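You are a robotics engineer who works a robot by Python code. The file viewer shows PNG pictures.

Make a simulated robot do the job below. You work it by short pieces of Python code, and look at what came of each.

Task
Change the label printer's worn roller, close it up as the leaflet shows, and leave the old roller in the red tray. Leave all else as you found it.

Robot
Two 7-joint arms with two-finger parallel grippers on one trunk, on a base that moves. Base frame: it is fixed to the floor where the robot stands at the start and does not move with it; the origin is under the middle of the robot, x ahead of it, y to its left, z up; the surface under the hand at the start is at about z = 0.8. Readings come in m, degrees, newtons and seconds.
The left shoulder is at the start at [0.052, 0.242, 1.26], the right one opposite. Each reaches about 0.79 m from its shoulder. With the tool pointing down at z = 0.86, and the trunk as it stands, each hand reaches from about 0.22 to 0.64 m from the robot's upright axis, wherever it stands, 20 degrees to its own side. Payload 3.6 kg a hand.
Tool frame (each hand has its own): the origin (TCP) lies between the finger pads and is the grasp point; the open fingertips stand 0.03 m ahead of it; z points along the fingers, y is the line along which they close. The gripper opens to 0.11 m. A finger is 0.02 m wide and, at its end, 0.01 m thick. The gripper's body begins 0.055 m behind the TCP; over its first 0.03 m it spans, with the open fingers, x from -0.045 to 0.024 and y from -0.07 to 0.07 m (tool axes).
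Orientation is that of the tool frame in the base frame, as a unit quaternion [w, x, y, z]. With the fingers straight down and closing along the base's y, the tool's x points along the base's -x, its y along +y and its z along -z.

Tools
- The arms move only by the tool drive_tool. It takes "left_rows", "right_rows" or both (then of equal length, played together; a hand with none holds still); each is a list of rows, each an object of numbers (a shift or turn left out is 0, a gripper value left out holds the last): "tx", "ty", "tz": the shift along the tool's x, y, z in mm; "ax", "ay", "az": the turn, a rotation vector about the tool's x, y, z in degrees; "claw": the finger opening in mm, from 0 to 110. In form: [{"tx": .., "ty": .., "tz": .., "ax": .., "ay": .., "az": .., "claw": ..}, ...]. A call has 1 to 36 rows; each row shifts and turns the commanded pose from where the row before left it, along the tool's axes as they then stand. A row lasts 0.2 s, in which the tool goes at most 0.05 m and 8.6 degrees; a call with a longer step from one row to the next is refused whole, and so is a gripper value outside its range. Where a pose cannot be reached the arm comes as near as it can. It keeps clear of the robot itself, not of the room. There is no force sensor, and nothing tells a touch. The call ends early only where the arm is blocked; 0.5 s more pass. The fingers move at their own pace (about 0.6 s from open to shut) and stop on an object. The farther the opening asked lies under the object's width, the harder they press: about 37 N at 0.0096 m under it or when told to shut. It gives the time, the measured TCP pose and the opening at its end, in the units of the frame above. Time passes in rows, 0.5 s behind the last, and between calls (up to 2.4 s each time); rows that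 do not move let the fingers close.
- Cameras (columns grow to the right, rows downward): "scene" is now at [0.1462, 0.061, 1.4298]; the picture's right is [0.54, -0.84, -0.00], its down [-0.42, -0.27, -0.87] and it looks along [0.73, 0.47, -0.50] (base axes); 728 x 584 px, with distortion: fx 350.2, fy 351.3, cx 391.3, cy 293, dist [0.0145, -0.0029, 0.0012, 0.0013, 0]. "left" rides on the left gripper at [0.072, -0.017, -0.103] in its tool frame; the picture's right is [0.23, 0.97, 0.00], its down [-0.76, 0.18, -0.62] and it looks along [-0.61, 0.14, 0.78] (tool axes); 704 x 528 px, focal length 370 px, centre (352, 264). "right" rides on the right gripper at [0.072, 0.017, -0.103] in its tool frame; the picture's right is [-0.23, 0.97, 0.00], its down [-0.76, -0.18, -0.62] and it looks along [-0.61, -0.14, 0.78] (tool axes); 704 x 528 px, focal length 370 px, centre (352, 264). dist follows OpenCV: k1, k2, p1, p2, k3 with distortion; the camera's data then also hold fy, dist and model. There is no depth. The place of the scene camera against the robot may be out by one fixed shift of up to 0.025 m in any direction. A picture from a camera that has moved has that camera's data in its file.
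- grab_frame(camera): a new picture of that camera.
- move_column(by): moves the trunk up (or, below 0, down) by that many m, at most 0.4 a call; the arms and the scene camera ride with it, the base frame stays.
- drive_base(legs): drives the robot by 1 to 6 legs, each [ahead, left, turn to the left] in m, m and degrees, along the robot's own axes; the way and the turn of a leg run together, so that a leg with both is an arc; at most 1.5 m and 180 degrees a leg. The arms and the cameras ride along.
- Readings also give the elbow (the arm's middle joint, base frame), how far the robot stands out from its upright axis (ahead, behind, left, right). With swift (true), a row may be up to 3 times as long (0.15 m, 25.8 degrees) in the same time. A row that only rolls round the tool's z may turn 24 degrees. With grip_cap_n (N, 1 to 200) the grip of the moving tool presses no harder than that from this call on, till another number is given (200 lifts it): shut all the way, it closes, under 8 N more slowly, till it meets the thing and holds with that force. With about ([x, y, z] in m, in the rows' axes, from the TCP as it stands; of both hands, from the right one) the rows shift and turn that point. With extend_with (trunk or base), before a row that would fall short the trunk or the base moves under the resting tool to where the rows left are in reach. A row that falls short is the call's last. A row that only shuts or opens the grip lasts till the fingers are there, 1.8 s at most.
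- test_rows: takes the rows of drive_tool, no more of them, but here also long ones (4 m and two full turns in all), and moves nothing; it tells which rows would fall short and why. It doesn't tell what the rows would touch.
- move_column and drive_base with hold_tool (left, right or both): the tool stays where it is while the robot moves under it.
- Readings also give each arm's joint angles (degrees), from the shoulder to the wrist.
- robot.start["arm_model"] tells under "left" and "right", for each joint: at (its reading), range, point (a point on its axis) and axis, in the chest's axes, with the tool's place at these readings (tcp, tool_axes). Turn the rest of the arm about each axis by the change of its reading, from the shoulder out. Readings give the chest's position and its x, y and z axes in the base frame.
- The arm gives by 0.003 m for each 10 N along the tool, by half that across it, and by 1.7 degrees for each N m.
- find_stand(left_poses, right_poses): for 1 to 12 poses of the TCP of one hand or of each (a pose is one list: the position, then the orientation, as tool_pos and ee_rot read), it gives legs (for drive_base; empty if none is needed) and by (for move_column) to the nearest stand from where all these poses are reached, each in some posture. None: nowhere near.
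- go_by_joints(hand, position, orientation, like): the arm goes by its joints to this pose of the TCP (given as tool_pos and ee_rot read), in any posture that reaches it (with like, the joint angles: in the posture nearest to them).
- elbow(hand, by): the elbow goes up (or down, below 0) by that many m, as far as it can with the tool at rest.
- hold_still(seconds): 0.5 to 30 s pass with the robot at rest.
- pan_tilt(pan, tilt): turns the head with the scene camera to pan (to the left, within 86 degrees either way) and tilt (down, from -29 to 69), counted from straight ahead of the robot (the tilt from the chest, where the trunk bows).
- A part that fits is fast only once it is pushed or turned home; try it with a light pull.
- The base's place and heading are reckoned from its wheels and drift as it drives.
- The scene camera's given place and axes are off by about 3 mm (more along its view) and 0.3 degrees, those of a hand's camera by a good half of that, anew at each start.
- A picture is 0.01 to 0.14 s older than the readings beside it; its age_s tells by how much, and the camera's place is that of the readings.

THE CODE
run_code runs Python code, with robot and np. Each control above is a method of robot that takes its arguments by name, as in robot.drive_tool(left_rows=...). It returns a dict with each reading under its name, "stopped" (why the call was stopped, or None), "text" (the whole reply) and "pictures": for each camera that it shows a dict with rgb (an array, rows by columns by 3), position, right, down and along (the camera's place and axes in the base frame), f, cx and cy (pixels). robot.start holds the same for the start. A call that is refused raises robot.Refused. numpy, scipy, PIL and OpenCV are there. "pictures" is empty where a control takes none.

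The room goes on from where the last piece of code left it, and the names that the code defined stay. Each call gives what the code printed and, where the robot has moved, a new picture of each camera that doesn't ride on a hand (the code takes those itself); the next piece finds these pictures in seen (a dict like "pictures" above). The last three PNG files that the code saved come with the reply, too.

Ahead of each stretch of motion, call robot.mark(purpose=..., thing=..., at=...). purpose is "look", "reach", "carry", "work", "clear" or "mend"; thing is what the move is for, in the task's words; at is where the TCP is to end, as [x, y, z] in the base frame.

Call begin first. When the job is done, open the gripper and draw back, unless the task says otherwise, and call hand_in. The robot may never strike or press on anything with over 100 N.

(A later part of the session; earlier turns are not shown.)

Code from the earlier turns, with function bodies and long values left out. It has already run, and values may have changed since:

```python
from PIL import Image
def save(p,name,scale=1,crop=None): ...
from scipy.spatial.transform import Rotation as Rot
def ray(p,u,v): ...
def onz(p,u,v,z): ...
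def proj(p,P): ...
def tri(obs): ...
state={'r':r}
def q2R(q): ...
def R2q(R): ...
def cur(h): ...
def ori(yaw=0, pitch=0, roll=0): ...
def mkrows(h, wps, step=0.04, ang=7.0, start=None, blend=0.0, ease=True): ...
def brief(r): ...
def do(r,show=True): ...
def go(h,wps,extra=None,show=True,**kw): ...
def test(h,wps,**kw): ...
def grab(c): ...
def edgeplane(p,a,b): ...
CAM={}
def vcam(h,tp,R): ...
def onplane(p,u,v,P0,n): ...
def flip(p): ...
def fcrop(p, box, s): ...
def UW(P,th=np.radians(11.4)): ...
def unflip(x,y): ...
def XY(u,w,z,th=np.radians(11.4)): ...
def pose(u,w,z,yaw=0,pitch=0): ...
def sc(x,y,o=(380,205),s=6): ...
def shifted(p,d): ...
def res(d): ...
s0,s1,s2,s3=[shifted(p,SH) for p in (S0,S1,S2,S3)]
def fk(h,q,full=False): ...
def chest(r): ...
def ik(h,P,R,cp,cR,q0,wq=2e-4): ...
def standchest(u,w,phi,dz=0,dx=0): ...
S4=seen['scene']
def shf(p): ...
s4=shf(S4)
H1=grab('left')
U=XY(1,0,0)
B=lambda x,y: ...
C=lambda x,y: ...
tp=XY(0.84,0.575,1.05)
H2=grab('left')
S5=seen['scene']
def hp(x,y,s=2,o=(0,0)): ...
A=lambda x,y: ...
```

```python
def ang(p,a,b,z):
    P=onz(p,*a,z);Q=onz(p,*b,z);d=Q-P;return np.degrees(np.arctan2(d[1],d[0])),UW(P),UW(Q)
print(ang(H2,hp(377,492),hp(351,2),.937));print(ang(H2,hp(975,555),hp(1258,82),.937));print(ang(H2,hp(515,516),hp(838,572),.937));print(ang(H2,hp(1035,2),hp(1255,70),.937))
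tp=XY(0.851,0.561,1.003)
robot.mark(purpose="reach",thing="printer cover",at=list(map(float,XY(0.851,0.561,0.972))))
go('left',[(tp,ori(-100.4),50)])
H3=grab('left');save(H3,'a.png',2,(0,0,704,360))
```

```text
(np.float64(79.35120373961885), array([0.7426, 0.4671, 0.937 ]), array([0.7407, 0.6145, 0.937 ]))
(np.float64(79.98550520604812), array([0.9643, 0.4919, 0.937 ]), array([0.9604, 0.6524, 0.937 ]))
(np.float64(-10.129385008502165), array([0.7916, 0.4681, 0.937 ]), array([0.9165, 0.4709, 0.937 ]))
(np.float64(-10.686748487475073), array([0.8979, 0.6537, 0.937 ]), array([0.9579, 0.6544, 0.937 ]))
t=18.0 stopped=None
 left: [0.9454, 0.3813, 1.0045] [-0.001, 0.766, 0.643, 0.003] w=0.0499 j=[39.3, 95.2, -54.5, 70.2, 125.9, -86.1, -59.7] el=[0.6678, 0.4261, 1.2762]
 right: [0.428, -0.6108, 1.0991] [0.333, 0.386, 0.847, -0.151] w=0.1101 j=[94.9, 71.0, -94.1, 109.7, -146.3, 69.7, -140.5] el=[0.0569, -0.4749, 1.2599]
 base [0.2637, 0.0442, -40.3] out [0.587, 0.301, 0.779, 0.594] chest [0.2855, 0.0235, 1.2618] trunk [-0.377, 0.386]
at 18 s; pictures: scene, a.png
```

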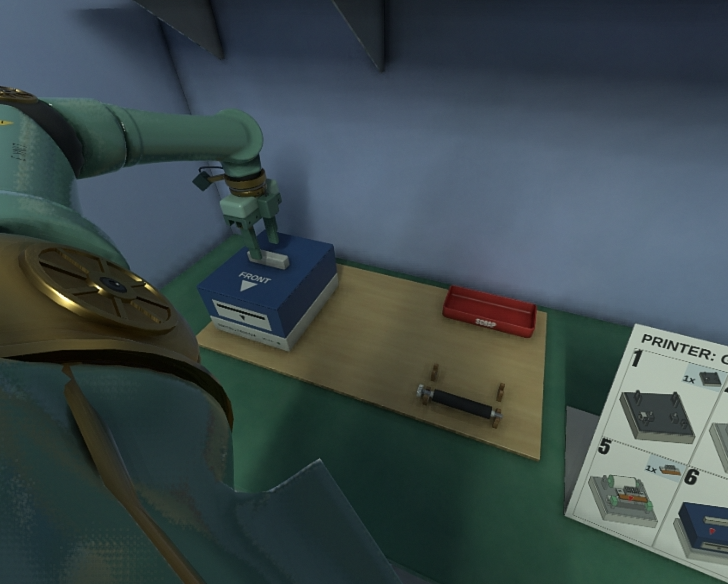

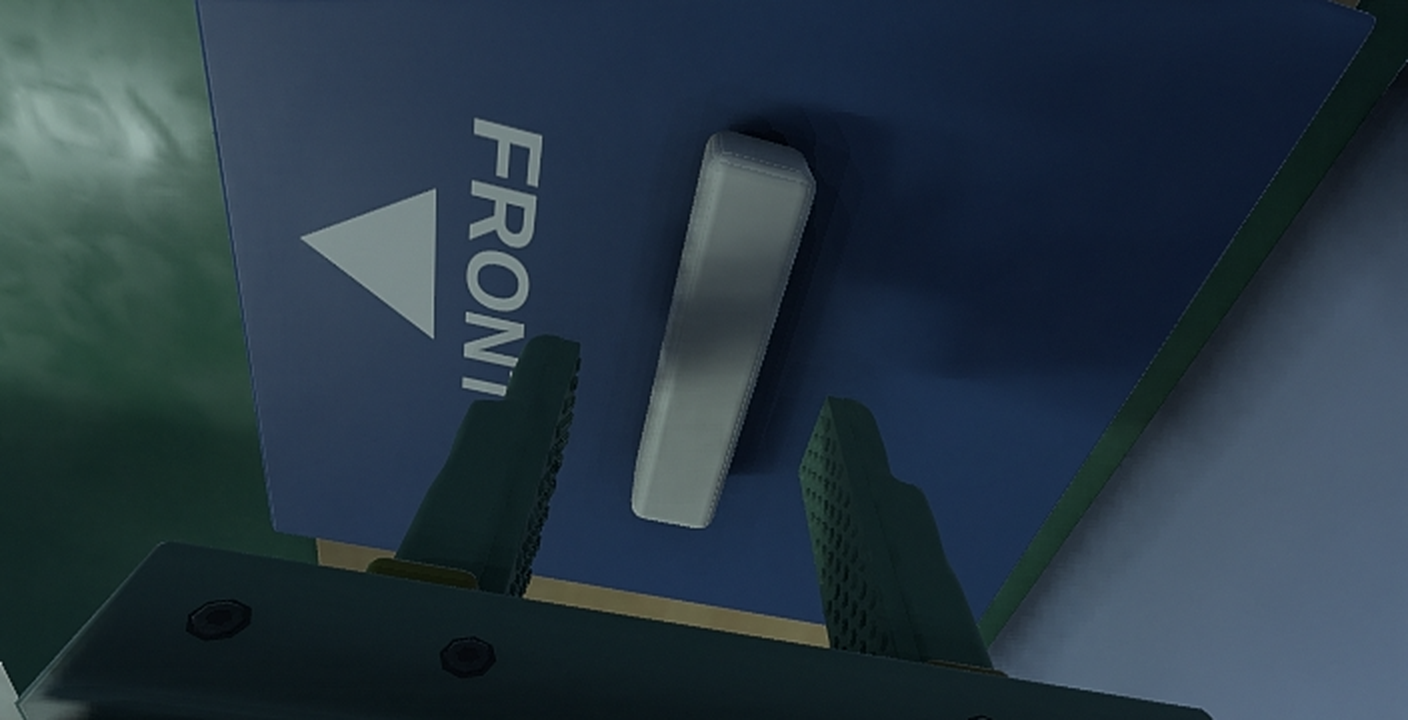

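```python
r=robot.grab_frame(camera='left');print(r.keys());H3b=r['pictures']['left'];print(r['text'])
print(H3['position'],H3b['position'],H3['along'],H3b['along'])
for n,o in dict(tip=[(420,249),(300,237)],tl=[(528,210),(436,188)],F=[(563,155),(475,117)],F2=[(614,166),(542,134)],cBL=[(1262,74),(1375,17)],cFR=[(377,492),(274,529)],hFR=[(679,470),(632,513)],hBR=[(741,481),(711,527)]).items():
    X,e=tri([(H2,*hp(*o[0])),(H3,*hp(*o[1]))]);print(n,UW(X),e)
```

```text
dict_keys(['stopped', 'text', 'taken', 'pictures'])
taken
[0.9401 0.4552 1.108 ] [0.9401 0.4552 1.108 ] [ 0.0376 -0.6173 -0.7859] [ 0.0376 -0.6173 -0.7859]
tip [0.7558 0.5579 0.9329] [array([ 0.1, -0.7]), array([0. , 0.9])]
tl [0.7851 0.576  0.9315] [array([ 0.2, -0.7]), array([-0.2,  0.9])]
F [0.7935 0.5934 0.9355] [array([ 0.2, -0.4]), array([-0.2,  0.5])]
F2 [0.807  0.5935 0.9339] [array([ 0.1, -0.1]), array([-0. ,  0.1])]
cBL [0.9636 0.6545 0.9313] [array([-0.3, -0.7]), array([0.3, 0.9])]
cFR [0.7376 0.4574 0.924 ] [array([-0.5, -1.3]), array([0.7, 1.6])]
hFR [0.8438 0.5107 0.9484] [array([-0.5, -0.5]), array([0.6, 0.6])]
hBR [0.8667 0.5068 0.9419] [array([-0.1, -0.1]), array([0.2, 0.1])]
at 18 s; pictures: none, as the robot has not moved
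```

```python
def toolcam(h='left'): return vcam(h,[0,0,0],Rot.identity())
TC=toolcam()
for w,a,b in[(0.0499,(580,342),(829,397)),(0.0601,(555,337),(851,402)),(0.070,(529,331),(874,406))]:
    print(onz(TC,*hp(*a),0.03),onz(TC,*hp(*b),0.03),w/2)
for z in(.957,.962):
    print(z,[UW(onz(H3,*hp(*p),z)) for p in[(703,165),(632,508),(815,185),(712,522)]])
    print(z,[UW(onz(H2,*hp(*p),z)) for p in[(739,192),(678,462),(827,210),(742,478)]])
```

```text
[ 0.0062 -0.0276  0.03  ] [0.0059 0.0233 0.03  ] 0.02495
[ 0.0061 -0.0325  0.03  ] [0.0058 0.0281 0.03  ] 0.03005
[ 0.0062 -0.0374  0.03  ] [0.006 0.033 0.03 ] 0.035
0.957 [array([0.84 , 0.601, 0.957]), array([0.8425, 0.5192, 0.957 ]), array([0.8615, 0.6029, 0.957 ]), array([0.8633, 0.5199, 0.957 ])]
0.957 [array([0.8393, 0.6008, 0.957 ]), array([0.8422, 0.5191, 0.957 ]), array([0.8619, 0.602 , 0.957 ]), array([0.8634, 0.5181, 0.957 ])]
0.962 [array([0.8397, 0.602 , 0.962 ]), array([0.8421, 0.5229, 0.962 ]), array([0.8605, 0.6039, 0.962 ]), array([0.8622, 0.5236, 0.962 ])]
0.962 [array([0.8388, 0.602 , 0.962 ]), array([0.8416, 0.5224, 0.962 ]), array([0.8608, 0.6032, 0.962 ]), array([0.8623, 0.5214, 0.962 ])]
at 18 s; pictures: none, as the robot has not moved
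```

```python
print(onplane(TC,*hp(800,470),np.array([0,0.0233,0]),np.array([0,1.,0])),onplane(TC,*hp(829,397),np.array([0,0.0233,0]),np.array([0,1.,0])))
DC=np.array([0,0.0022,0])
def hcam(p=None):
    p=p or grab('left')
    M=np.array([p['right'],p['down'],p['along']]).T;c=CAM['left'];Mc=np.array([c['right'],c['down'],c['along']]).T
    R=Rot.from_matrix(M@np.linalg.inv(Mc))
    q={**p,'position':np.array(p['position'])+R.apply(DC)};q['tR']=R;q['tp']=np.array(p['position'])-R.apply(c['position']);return q
CMD={}
h3=hcam(H3);CMD['left']=(h3['tp'],h3['tR'])
def err():
    p,R=cur('left');pc,Rc=CMD['left'];print(' meas UW',UW(p),'meas-cmd mm (u,w,z)',np.round(UW(p-pc)*1000,1),'rot',np.round(UW(np.degrees((R*Rc.inv()).as_rotvec())),2),'w',state['r']['left_width'])
def mv(wps,extra=None,**kw):
    rows=mkrows('left',wps,start=CMD['left'],**kw)
    r=robot.drive_tool(left_rows=rows,**(extra or {}));do(r,False)
    R=CMD['left'][1]
    for w in wps:
        if w[1] is not None: R=w[1]
    CMD['left']=(np.array(wps[-1][0],float),R)
    print('t',r['t'],'rows',len(rows),'stopped',r['stopped'],'j',r['left_joint angles'],'chest',r['chest position']);err()
    if r['stopped']: print(r['text']);raise RuntimeError('stopped')
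    return r
def claw(w,extra=None):
    r=robot.drive_tool(left_rows=[{'claw':w}],**(extra or {}));do(r,False);print('t',r['t'],'stopped',r['stopped']);err();return r
def mark(p,t,at): robot.mark(purpose=p,thing=t,at=[float(x) for x in at])
R0=ori(-100.3)
COV=XY(0.854,0.561,0.970)
mark("reach","printer cover",COV)
mv([(COV,R0,40)],step=0.015)
G0=hcam()
claw(0)
G1=hcam();save(G1,'a.png',2,(0,0,704,360))
```

```text
[-0.0131  0.0233  0.0308] [0.006  0.0233 0.0299]
t 19.3 rows 4 stopped None j [38.0, 91.5, -55.7, 66.6, 124.4, -83.1, -62.5] chest [0.2857, 0.0235, 1.2618]
 meas UW [0.8539 0.5605 0.973 ] meas-cmd mm (u,w,z) [-0.1 -0.5  3. ] rot [ 0.27  0.52 -0.09] w 0.0399
t 19.8 stopped None
 meas UW [0.854  0.56   0.9722] meas-cmd mm (u,w,z) [-0.  -1.   2.2] rot [-0.34  0.13 -0.16] w 0.0217
at 20 s; pictures: scene, a.png
```

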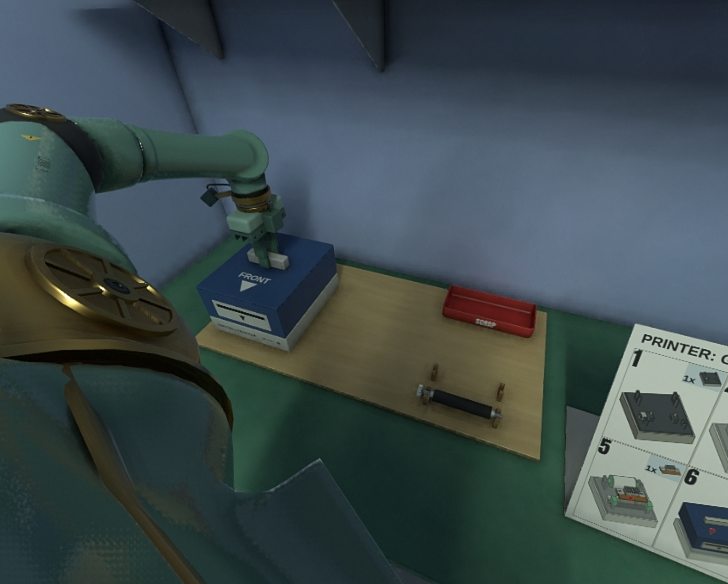

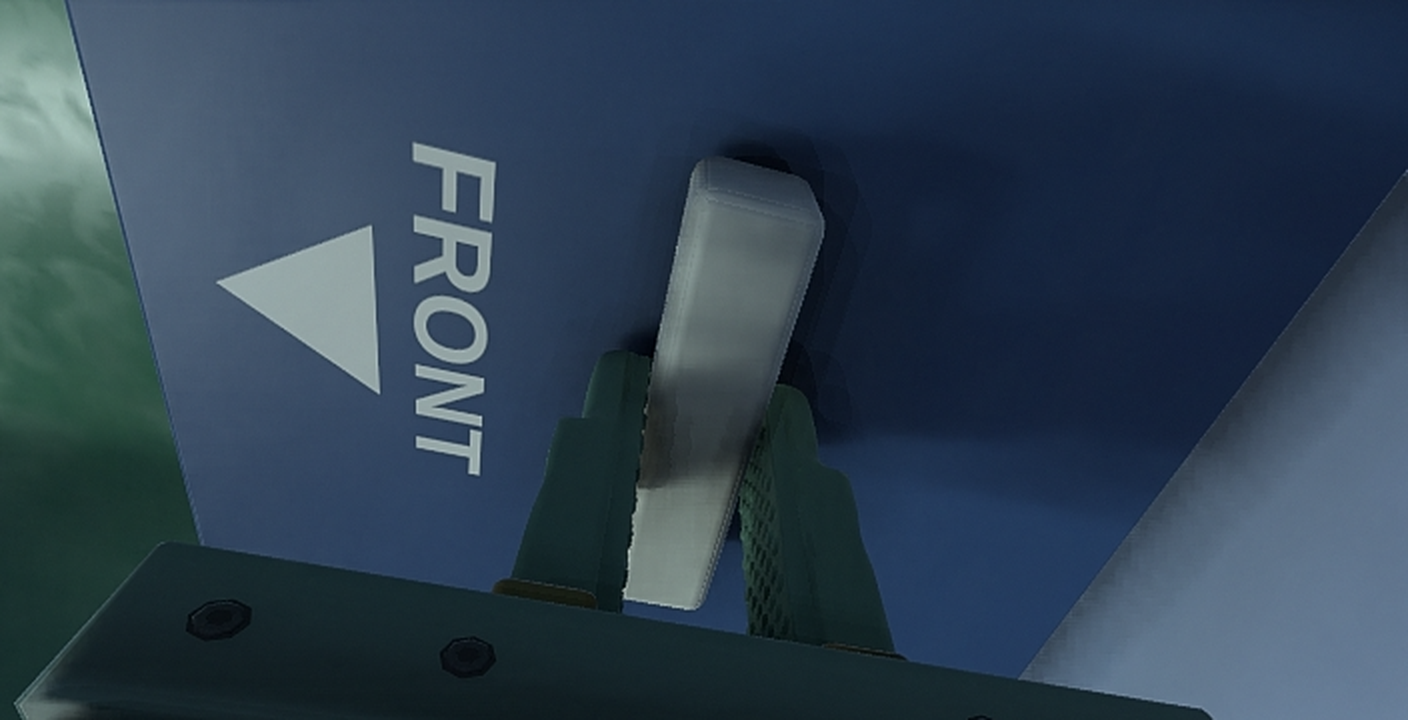

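```python
h2=hcam(H2)
for n,o in dict(tip=[(420,249),(216,282)],tl=[(528,210),(372,225)],F=[(563,155),(414,141)],F2=[(614,166),(496,160)]).items():
    X,e=tri([(h2,*hp(*o[0])),(G1,*hp(*o[1]))]);print(n,UW(X),e)
for n,p in dict(top=A(552,565),seam=A(603,738),bot=A(622,820)).items(): print(n,UW(onplane(*p,XY(0.742,0,0),U)))
print('wrist top',UW(onplane(shf(S5),205,75,XY(0.84,0,0),U)))
COVm=cur('left')
mark("carry","printer cover",XY(0.925,0.345,0.92))
mv([(COV+[0,0,0.02],R0),(COV+[0,0,0.09],R0)],step=0.02)
G2=hcam();save(G2,'a.png',1.5,(0,0,704,360))
sv=grab('scene');save(sv,'b.png',5,(170,170,370,370))
```

```text
tip [0.7579 0.5574 0.9327] [array([0. , 0.1]), array([-0.1, -0.1])]
tl [0.7872 0.5753 0.931 ] [array([0.1, 0.2]), array([-0.1, -0.3])]
F [0.7952 0.5922 0.9321] [array([0. , 0.3]), array([-0. , -0.4])]
F2 [0.8091 0.5924 0.9308] [array([0. , 0.6]), array([-0.1, -0.8])]
top [0.742  0.4706 0.9312]
seam [0.742  0.4715 0.849 ]
bot [0.742  0.4743 0.8039]
wrist top [0.84   0.5699 1.2844]
t 21.4 rows 6 stopped None j [41.7, 97.1, -47.0, 70.1, 129.7, -99.4, -54.9] chest [0.286, 0.0237, 1.2618]
 meas UW [0.8551 0.5605 1.0651] meas-cmd mm (u,w,z) [ 1.1 -0.5  5.1] rot [-0.34  0.13 -0.16] w 0.0217
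at 21 s; pictures: scene, a.png, b.png
```

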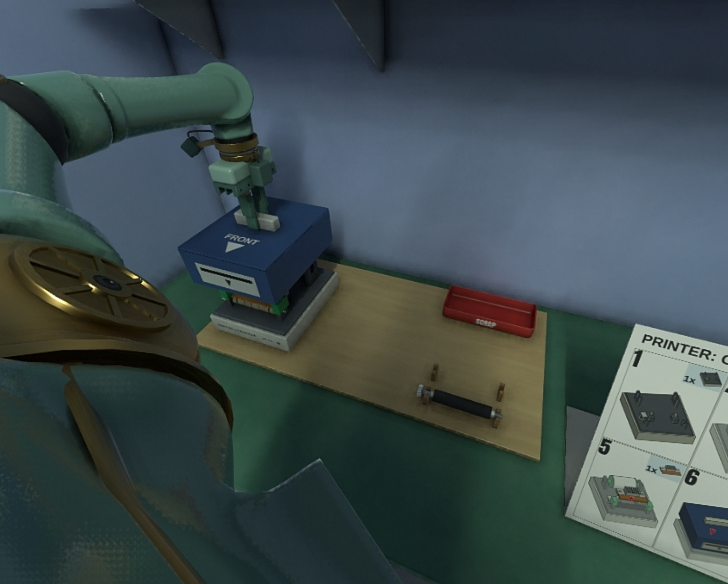

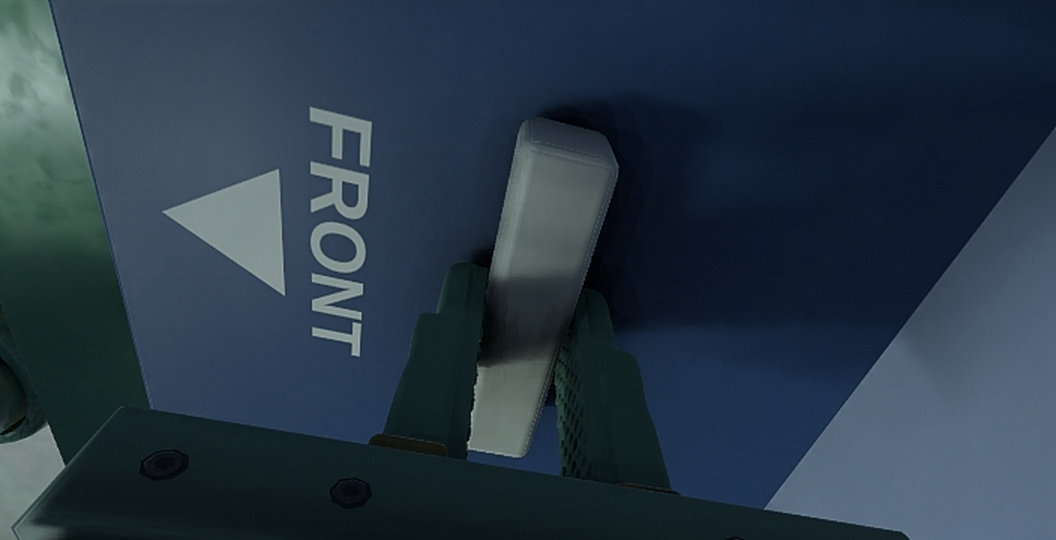

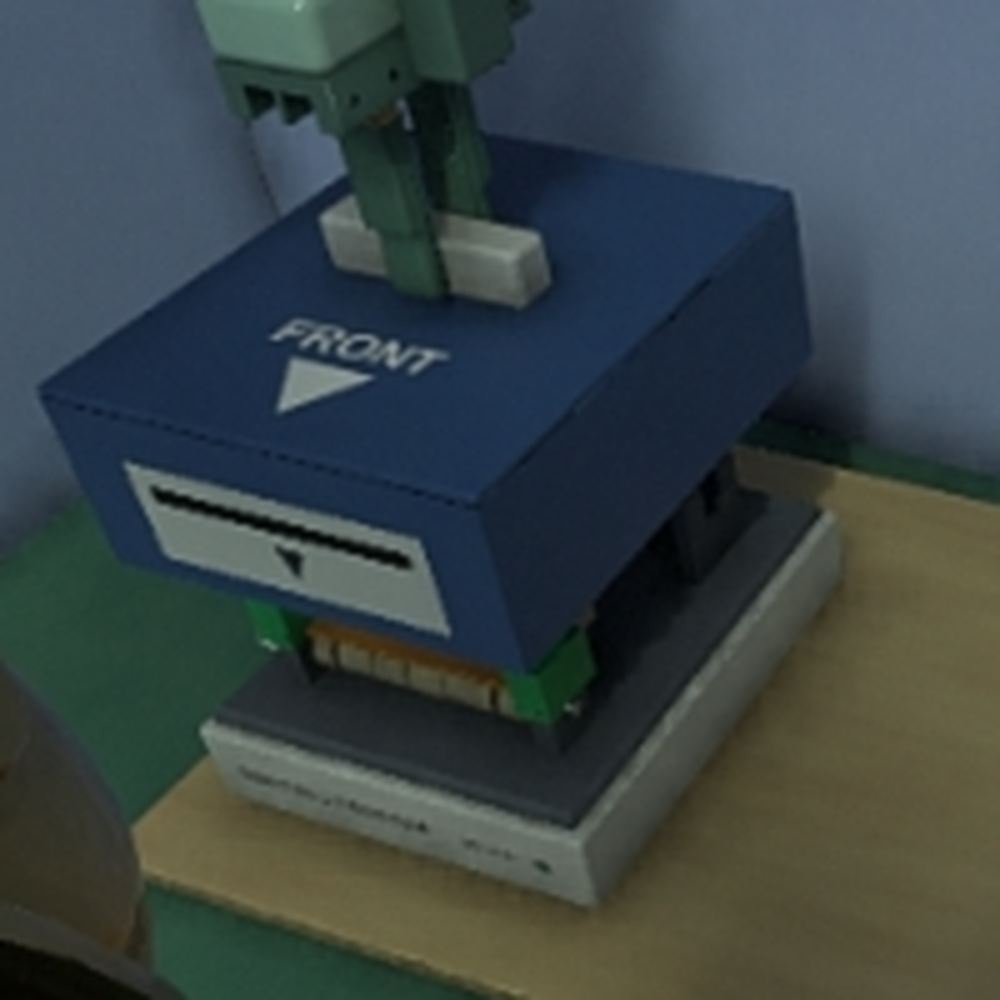

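```python
g=hcam();print(UW(g['tp']),UW(G2['tp']),UW(G1['tp']),UW(G0['tp']),UW(h3['tp']))
print(np.degrees((g['tR']*R0.inv()).as_rotvec()),np.degrees((G2['tR']*R0.inv()).as_rotvec()),np.degrees((G1['tR']*R0.inv()).as_rotvec()),np.degrees((G0['tR']*R0.inv()).as_rotvec()))
def fkw(r):
    cp,cR=chest(r);P,R=fk('left',r['left_joint angles']);return cp+cR@P,Rot.from_matrix(cR@R)
P,R=fkw(state['r']);print(UW(P),np.degrees((R*R0.inv()).as_rotvec()))
for j,c in[([38.0, 91.5, -55.7, 66.6, 124.4, -83.1, -62.5],[0.2857, 0.0235, 1.2618]),([39.3, 95.2, -54.5, 70.2, 125.9, -86.1, -59.7],[0.2855, 0.0235, 1.2618]),([40.8, 100.8, -53.8, 72.1, 131.4, -91.0, -60.5],[0.2855, 0.0235, 1.2618])]:
    P,R=fkw({**state['r'],'left_joint angles':j,'chest position':c});print(UW(P),np.degrees((R*R0.inv()).as_rotvec()))
svs=shf(sv)
print([UW(onplane(svs,*sc(x,y,(170,170),5),XY(0.742,0,0),U)) for x,y in[(481,508),(526,673),(578,839),(593,905)]])
```

```text
[0.8548 0.5615 1.0628] [0.8548 0.5615 1.0628] [0.8546 0.5604 0.9707] [0.8553 0.5618 0.9697] [0.8515 0.5619 1.0025]
[-0.3358  0.0993 -0.239 ] [-0.3358  0.0993 -0.239 ] [-0.3735  0.0439 -0.2766] [ 0.2035  0.223  -0.229 ]
[0.8529 0.5607 1.0628] [-0.2773  0.242  -0.2728]
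[0.8529 0.5602 0.9713] [ 0.2026  0.2829 -0.21  ]
[0.8499 0.5606 1.0033] [ 0.2978 -0.3264  0.2264]
[0.8365 0.575  1.0476] [-0.3639  0.0579 -0.2005]
[array([0.742 , 0.4691, 1.0212]), array([0.742 , 0.4717, 0.9427]), array([0.742 , 0.4712, 0.8498]), array([0.742 , 0.474 , 0.8063])]
at 21 s; pictures: none, as the robot has not moved
```

```python
CPARK=XY(0.925,0.342,0.9255)
mark("carry","printer cover",CPARK)
mv([(XY(0.856,0.37,1.058),R0),(XY(0.90,0.342,1.02),R0),(CPARK+[0,0,0.04],R0),(CPARK+[0,0,0.008],R0)],step=0.04,blend=0.7)
G3=hcam();print(UW(G3['tp']),UW(fkw(state['r'])[0]))
mv([(CPARK,R0)],step=0.004)
G4=hcam();print(UW(G4['tp']),UW(fkw(state['r'])[0]))
save(G4,'a.png',1.5,(0,0,704,360))
sv=grab('scene');save(sv,'b.png',4,(190,200,450,400))
```

```text
t 24.5 rows 10 stopped None j [48.3, 59.7, -40.4, 65.6, 101.4, -105.8, -30.0] chest [0.2869, 0.023, 1.2652]
 meas UW [0.9248 0.3405 0.9367] meas-cmd mm (u,w,z) [-0.2 -1.5  3.2] rot [-0.34  0.13 -0.16] w 0.0217
[0.9259 0.3415 0.9348] [0.925  0.3414 0.938 ]
t 25.2 rows 2 stopped None j [47.7, 59.2, -40.5, 65.0, 100.5, -104.6, -30.7] chest [0.2869, 0.023, 1.2652]
 meas UW [0.9248 0.3401 0.9292] meas-cmd mm (u,w,z) [-0.2 -1.9  3.7] rot [-0.43  0.2  -0.25] w 0.0217
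[0.9258 0.3419 0.9281] [0.9243 0.3411 0.9299]
at 25 s; pictures: scene, a.png, b.png
```

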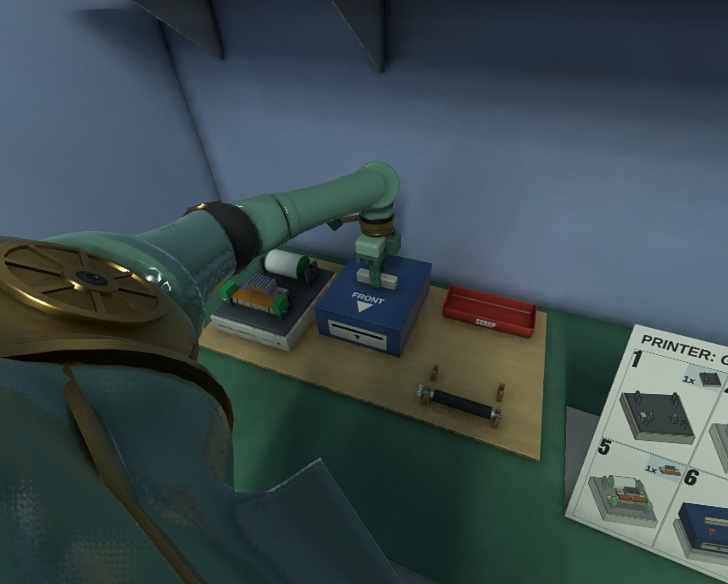

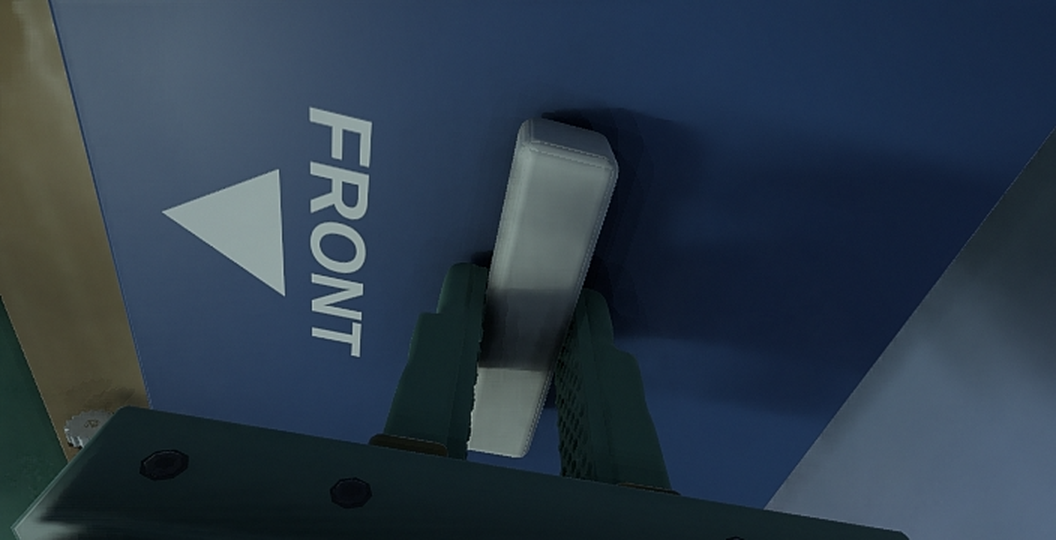

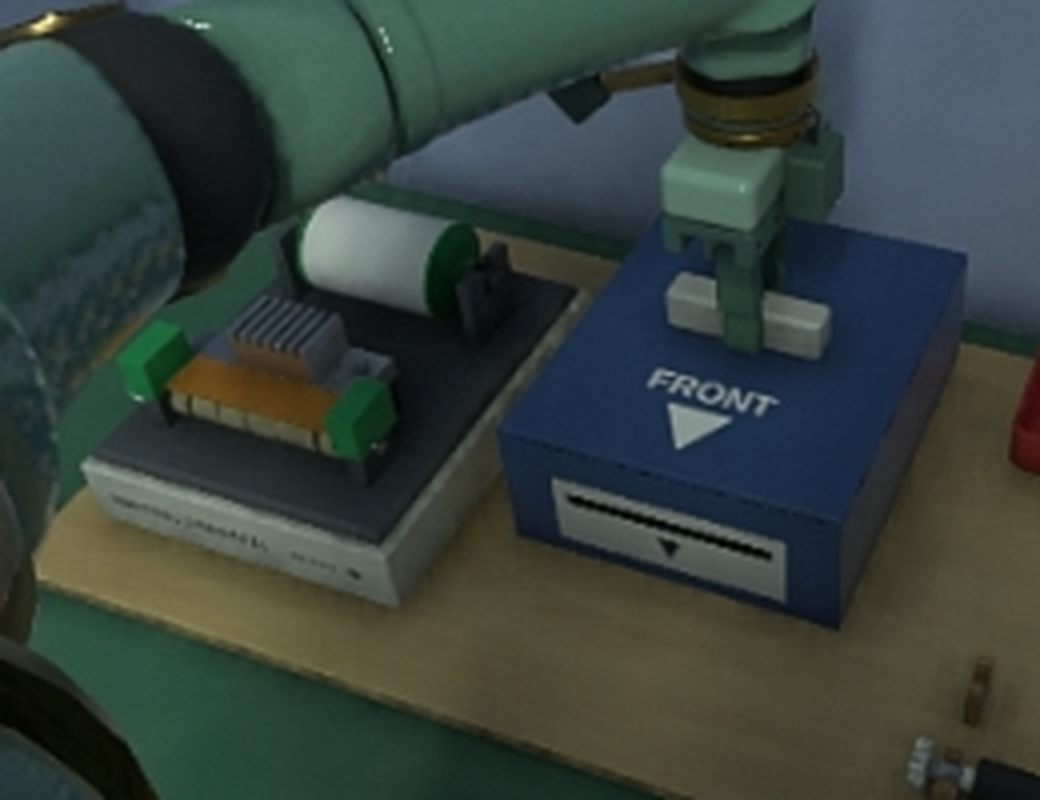

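```python
sv1=shf(sv)
B=lambda x,y:(sv1,*sc(x,y,(190,200),4))
print('cover bottom',UW(onplane(*B(838,628),XY(0.925-0.112,0,0),U)))
CPARK=CPARK-[0,0,0.003]
mark("carry","printer cover",CPARK)
mv([(CPARK,R0)],step=0.004)
G5=hcam();print(UW(G5['tp']),UW(fkw(state['r'])[0]))
for z in(.90,.91,.92): print(z,[UW(onz(*B(x,y),z)) for x,y in[(228,335),(305,357),(345,312),(265,293)]],[UW(onz(*B(x,y),z)) for x,y in[(153,343),(360,400)]])
```

```text
cover bottom [0.813  0.2503 0.8047]
t 25.6 rows 1 stopped None j [47.6, 59.1, -40.4, 64.7, 100.2, -104.2, -31.1] chest [0.2867, 0.023, 1.2652]
 meas UW [0.9238 0.3412 0.9274] meas-cmd mm (u,w,z) [-1.2 -0.8  4.9] rot [-0.41  0.04 -0.16] w 0.0217
[0.925  0.3437 0.926 ] [0.925  0.3417 0.9289]
0.9 [array([0.81  , 0.6031, 0.9   ]), array([0.8098, 0.5532, 0.9   ]), array([0.8491, 0.5553, 0.9   ]), array([0.8472, 0.6071, 0.9   ])] [array([0.7901, 0.6364, 0.9   ]), array([0.7919, 0.5064, 0.9   ])]
0.91 [array([0.8013, 0.5929, 0.91  ]), array([0.8011, 0.544 , 0.91  ]), array([0.8397, 0.5462, 0.91  ]), array([0.8378, 0.5968, 0.91  ])] [array([0.7819, 0.6256, 0.91  ]), array([0.7836, 0.4982, 0.91  ])]
0.92 [array([0.7927, 0.5828, 0.92  ]), array([0.7925, 0.5349, 0.92  ]), array([0.8302, 0.537 , 0.92  ]), array([0.8284, 0.5866, 0.92  ])] [array([0.7736, 0.6148, 0.92  ]), array([0.7753, 0.4901, 0.92  ])]
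at 26 s; pictures: scene
```

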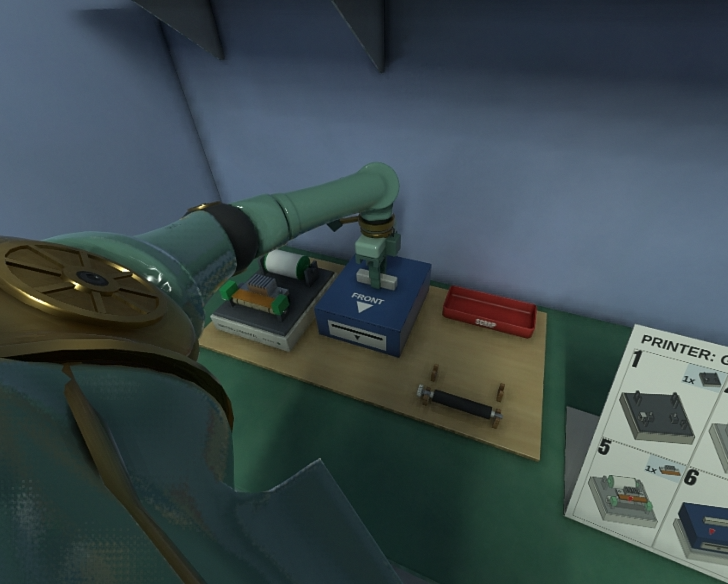

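```python
dz=np.array([0,0,0.0028]);CMD['left']=(CMD['left'][0]+dz,CMD['left'][1]);COV=COV+dz;CPARK=CPARK+dz
mark("clear","printer cover",CPARK+[0,0,0.05])
claw(45)
G6=hcam()
tp=XY(0.812,0.585,1.01)
mark("reach","print head",tp)
mv([(CPARK+[0,0,0.055],R0,45),(XY(0.86,0.45,1.015),R0,70),(tp,R0,70)],blend=0.6)
K1=hcam();print(UW(K1['tp']),UW(fkw(state['r'])[0]));save(K1,'a.png',2,(0,0,704,360));save(G6,'b.png',1.5,(0,0,704,360))
```

```text
t 26.2 stopped None
 meas UW [0.9238 0.3401 0.9254] meas-cmd mm (u,w,z) [-1.2 -1.9  0.1] rot [-0.34  0.13 -0.25] w 0.0446
t 28.8 rows 10 stopped None j [33.6, 104.2, -60.4, 75.9, 133.2, -75.8, -68.5] chest [0.2859, 0.0228, 1.2666]
 meas UW [0.8135 0.5847 1.0105] meas-cmd mm (u,w,z) [ 1.5 -0.3  0.5] rot [-0.41  0.04 -0.25] w 0.0696
[0.8131 0.5865 1.0097] [0.8125 0.5847 1.0121]
at 29 s; pictures: scene, a.png, b.png
```

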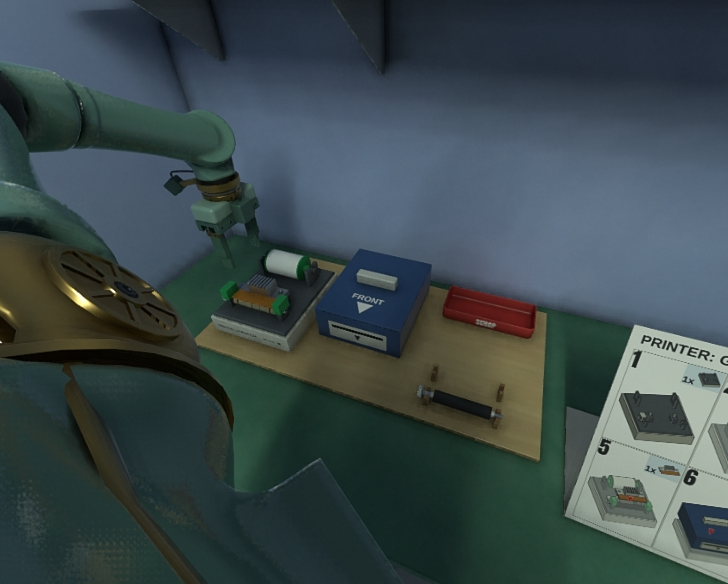

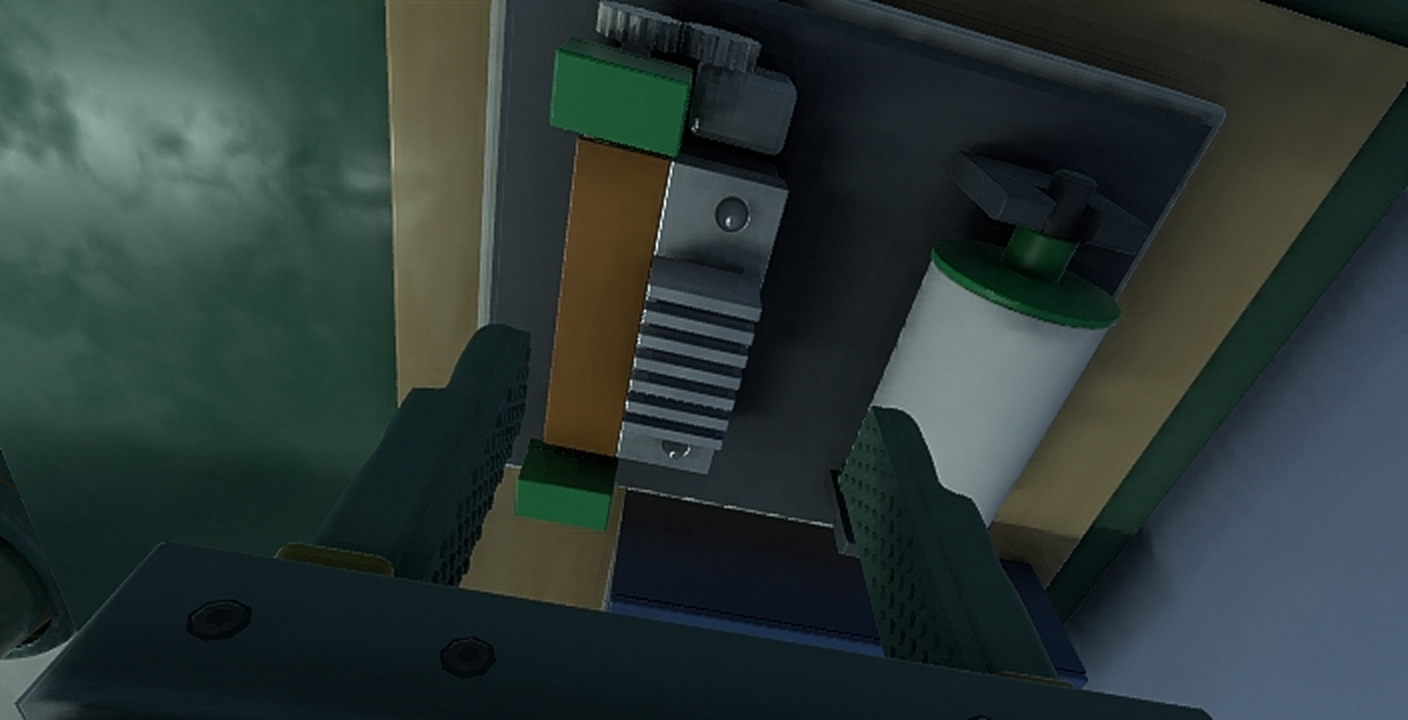

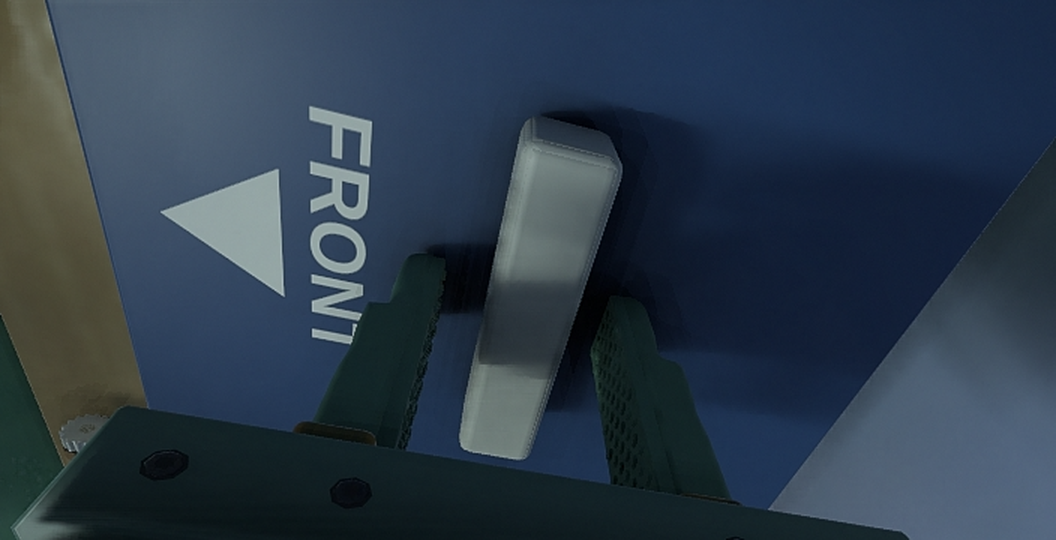

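```python
S6=shf(seen['scene'])
def enh(p,name,s,box,g=0.7):
    a=np.array(Image.fromarray(p['rgb']).crop(box).resize((int((box[2]-box[0])*s),int((box[3]-box[1])*s)),Image.BICUBIC)).astype(float)/255
    a=a/np.percentile(a,99.7);Image.fromarray((np.clip(a,0,1)**g*255).astype(np.uint8)).save(name)
def avg(c,n=4):
    ps=[grab(c) for _ in range(n)];p=ps[-1];return {**p,'rgb':np.mean([q['rgb'] for q in ps],0).round().astype(np.uint8)}
S6=shf(avg('scene'))
enh(K1,'a.png',5,(230,0,430,280));enh(S6,'b.png',10,(205,245,340,355))
```

```text
at 29 s; pictures: a.png, b.png
```

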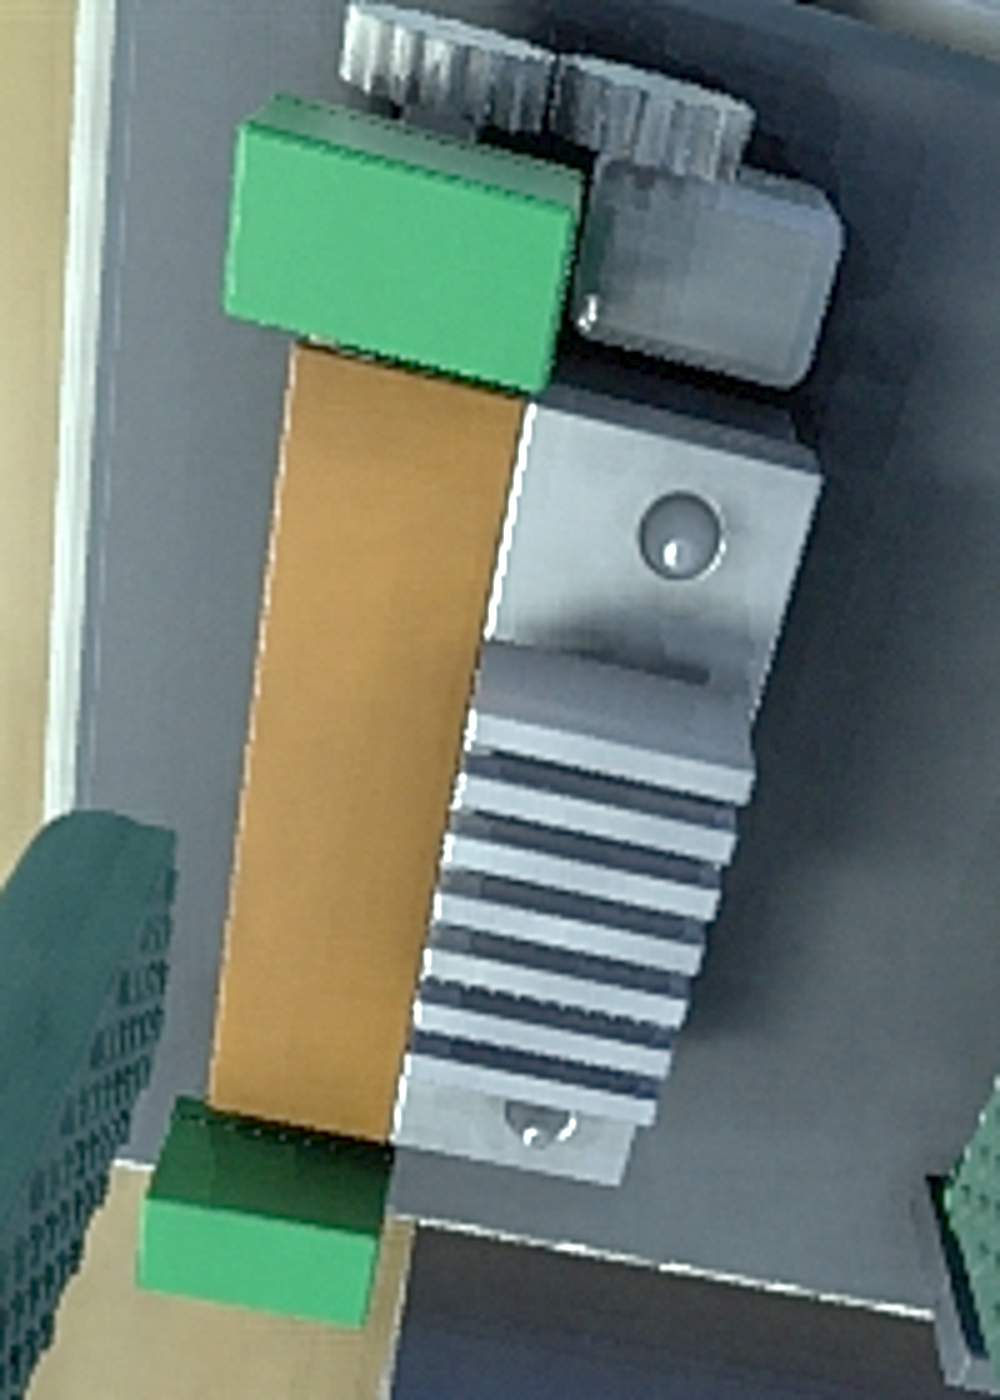

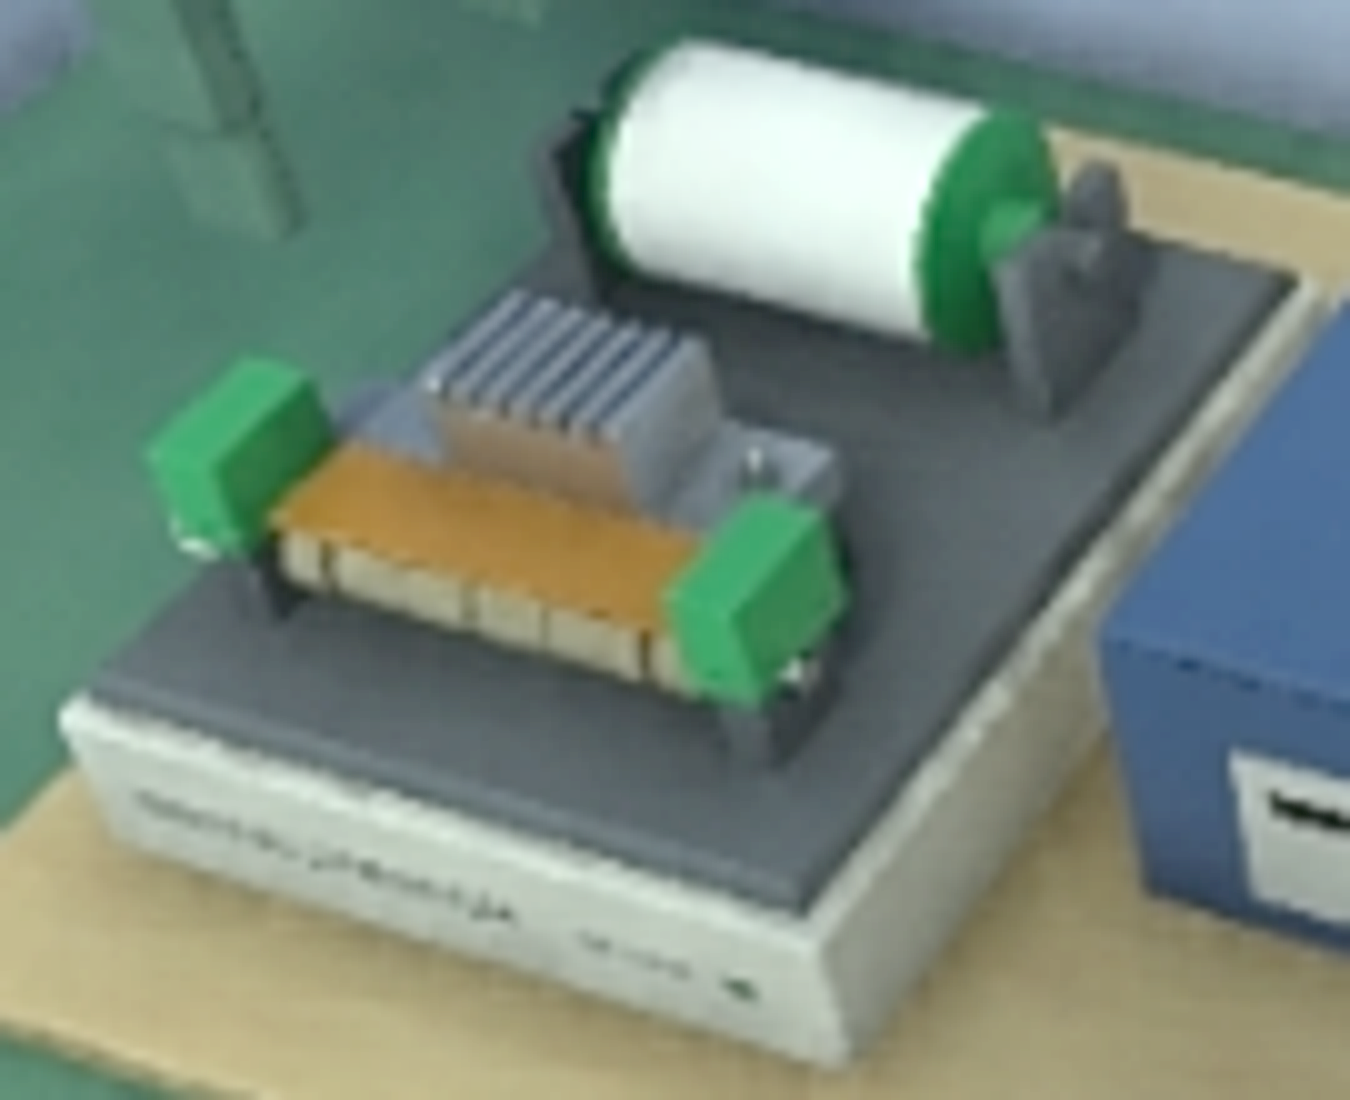

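```python
A=lambda x,y:(S6,*sc(x,y,(205,245),10));B=lambda x,y:(K1,*sc(x,y,(230,0),5))
for n,o in dict(hsFL=[A(428,388),B(470,708)],hsBL=[A(515,290),B(755,772)],hsBR=[A(700,338),B(655,1124)],hsFR=[A(615,435),B(402,1081)],
 plFL=[A(268,520),B(294,346)],plBR=[A(838,446),B(622,1185)],
 clLFL=[A(143,455),B(240,124)],clLFR=[A(208,475),B(224,313)],clLBR=[A(302,366),B(543,395)],clLBL=[A(242,355),B(573,207)],
 clRFL=[A(662,590),B(145,1198)],clRFR=[A(738,610),B(137,1285)],clRBR=[A(822,508),B(364,1326)],clRBL=[A(748,490),B(380,1237)],
 baseFR=[A(817,942),B(60,1155)],pinR=[A(755,458),B(538,1118)]).items():
    X,e=tri(o);print(n,UW(X),e)
```

```text
hsFL [0.7973 0.5843 0.9181] [array([ 0.8, -0.5]), array([-2.4, -2.5])]
hsBL [0.8287 0.5856 0.9205] [array([ 0.6, -0.5]), array([-2. , -2.2])]
hsBR [0.8298 0.5394 0.9201] [array([ 0.6, -0.6]), array([-1.8, -1.9])]
hsFR [0.7981 0.5376 0.9194] [array([ 0.8, -0.6]), array([-2.4, -2.3])]
plFL [0.7707 0.6102 0.8953] [array([ 1.5, -0.6]), array([-4.2, -4.9])]
plBR [0.8325 0.5128 0.8954] [array([ 0.4, -0.5]), array([-1.3, -1.3])]
clLFL [0.765  0.6311 0.9114] [array([ 1.6, -0.5]), array([-5. , -6.2])]
clLFR [0.7653 0.615  0.9109] [array([ 1.5, -0.6]), array([-4.7, -5.5])]
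clLBR [0.7973 0.6162 0.9152] [array([ 1.4, -0.7]), array([-4.2, -5. ])]
clLBL [0.7967 0.6321 0.9136] [array([ 1.3, -0.6]), array([-4. , -5.2])]
clRFL [0.7683 0.5069 0.9123] [array([ 0.8, -0.6]), array([-2.2, -2. ])]
clRFR [0.769  0.4906 0.9112] [array([ 0.5, -0.4]), array([-1.3, -1.1])]
clRBR [0.8004 0.4917 0.9117] [array([ 0.5, -0.5]), array([-1.4, -1.4])]
clRBL [0.7996 0.5083 0.9124] [array([ 0.7, -0.7]), array([-2., -2.])]
baseFR [0.7438 0.4671 0.8506] [array([ 1.6, -1.1]), array([-3.4, -3. ])]
pinR [0.8183 0.5234 0.8999] [array([ 0.3, -0.3]), array([-0.9, -0.9])]
at 29 s; pictures: none, as the robot has not moved
```

```python
HEAD=XY(0.8130,0.5617,0.929)
mark("reach","print head",HEAD)
mv([(HEAD+[0,0,0.03],R0,52)],step=0.03)
K2=hcam(avg('left'));print(UW(K2['tp']),UW(fkw(state['r'])[0]));enh(K2,'a.png',4,(190,0,460,330))
```

```text
t 29.7 rows 2 stopped None j [31.8, 99.4, -62.3, 77.6, 127.3, -68.7, -65.9] chest [0.2857, 0.023, 1.2666]
 meas UW [0.8115 0.5597 0.9613] meas-cmd mm (u,w,z) [-1.5 -2.   2.3] rot [-0.34  0.13 -0.16] w 0.0516
[0.8143 0.5617 0.9581] [0.8124 0.5604 0.9608]
at 30 s; pictures: scene, a.png
```

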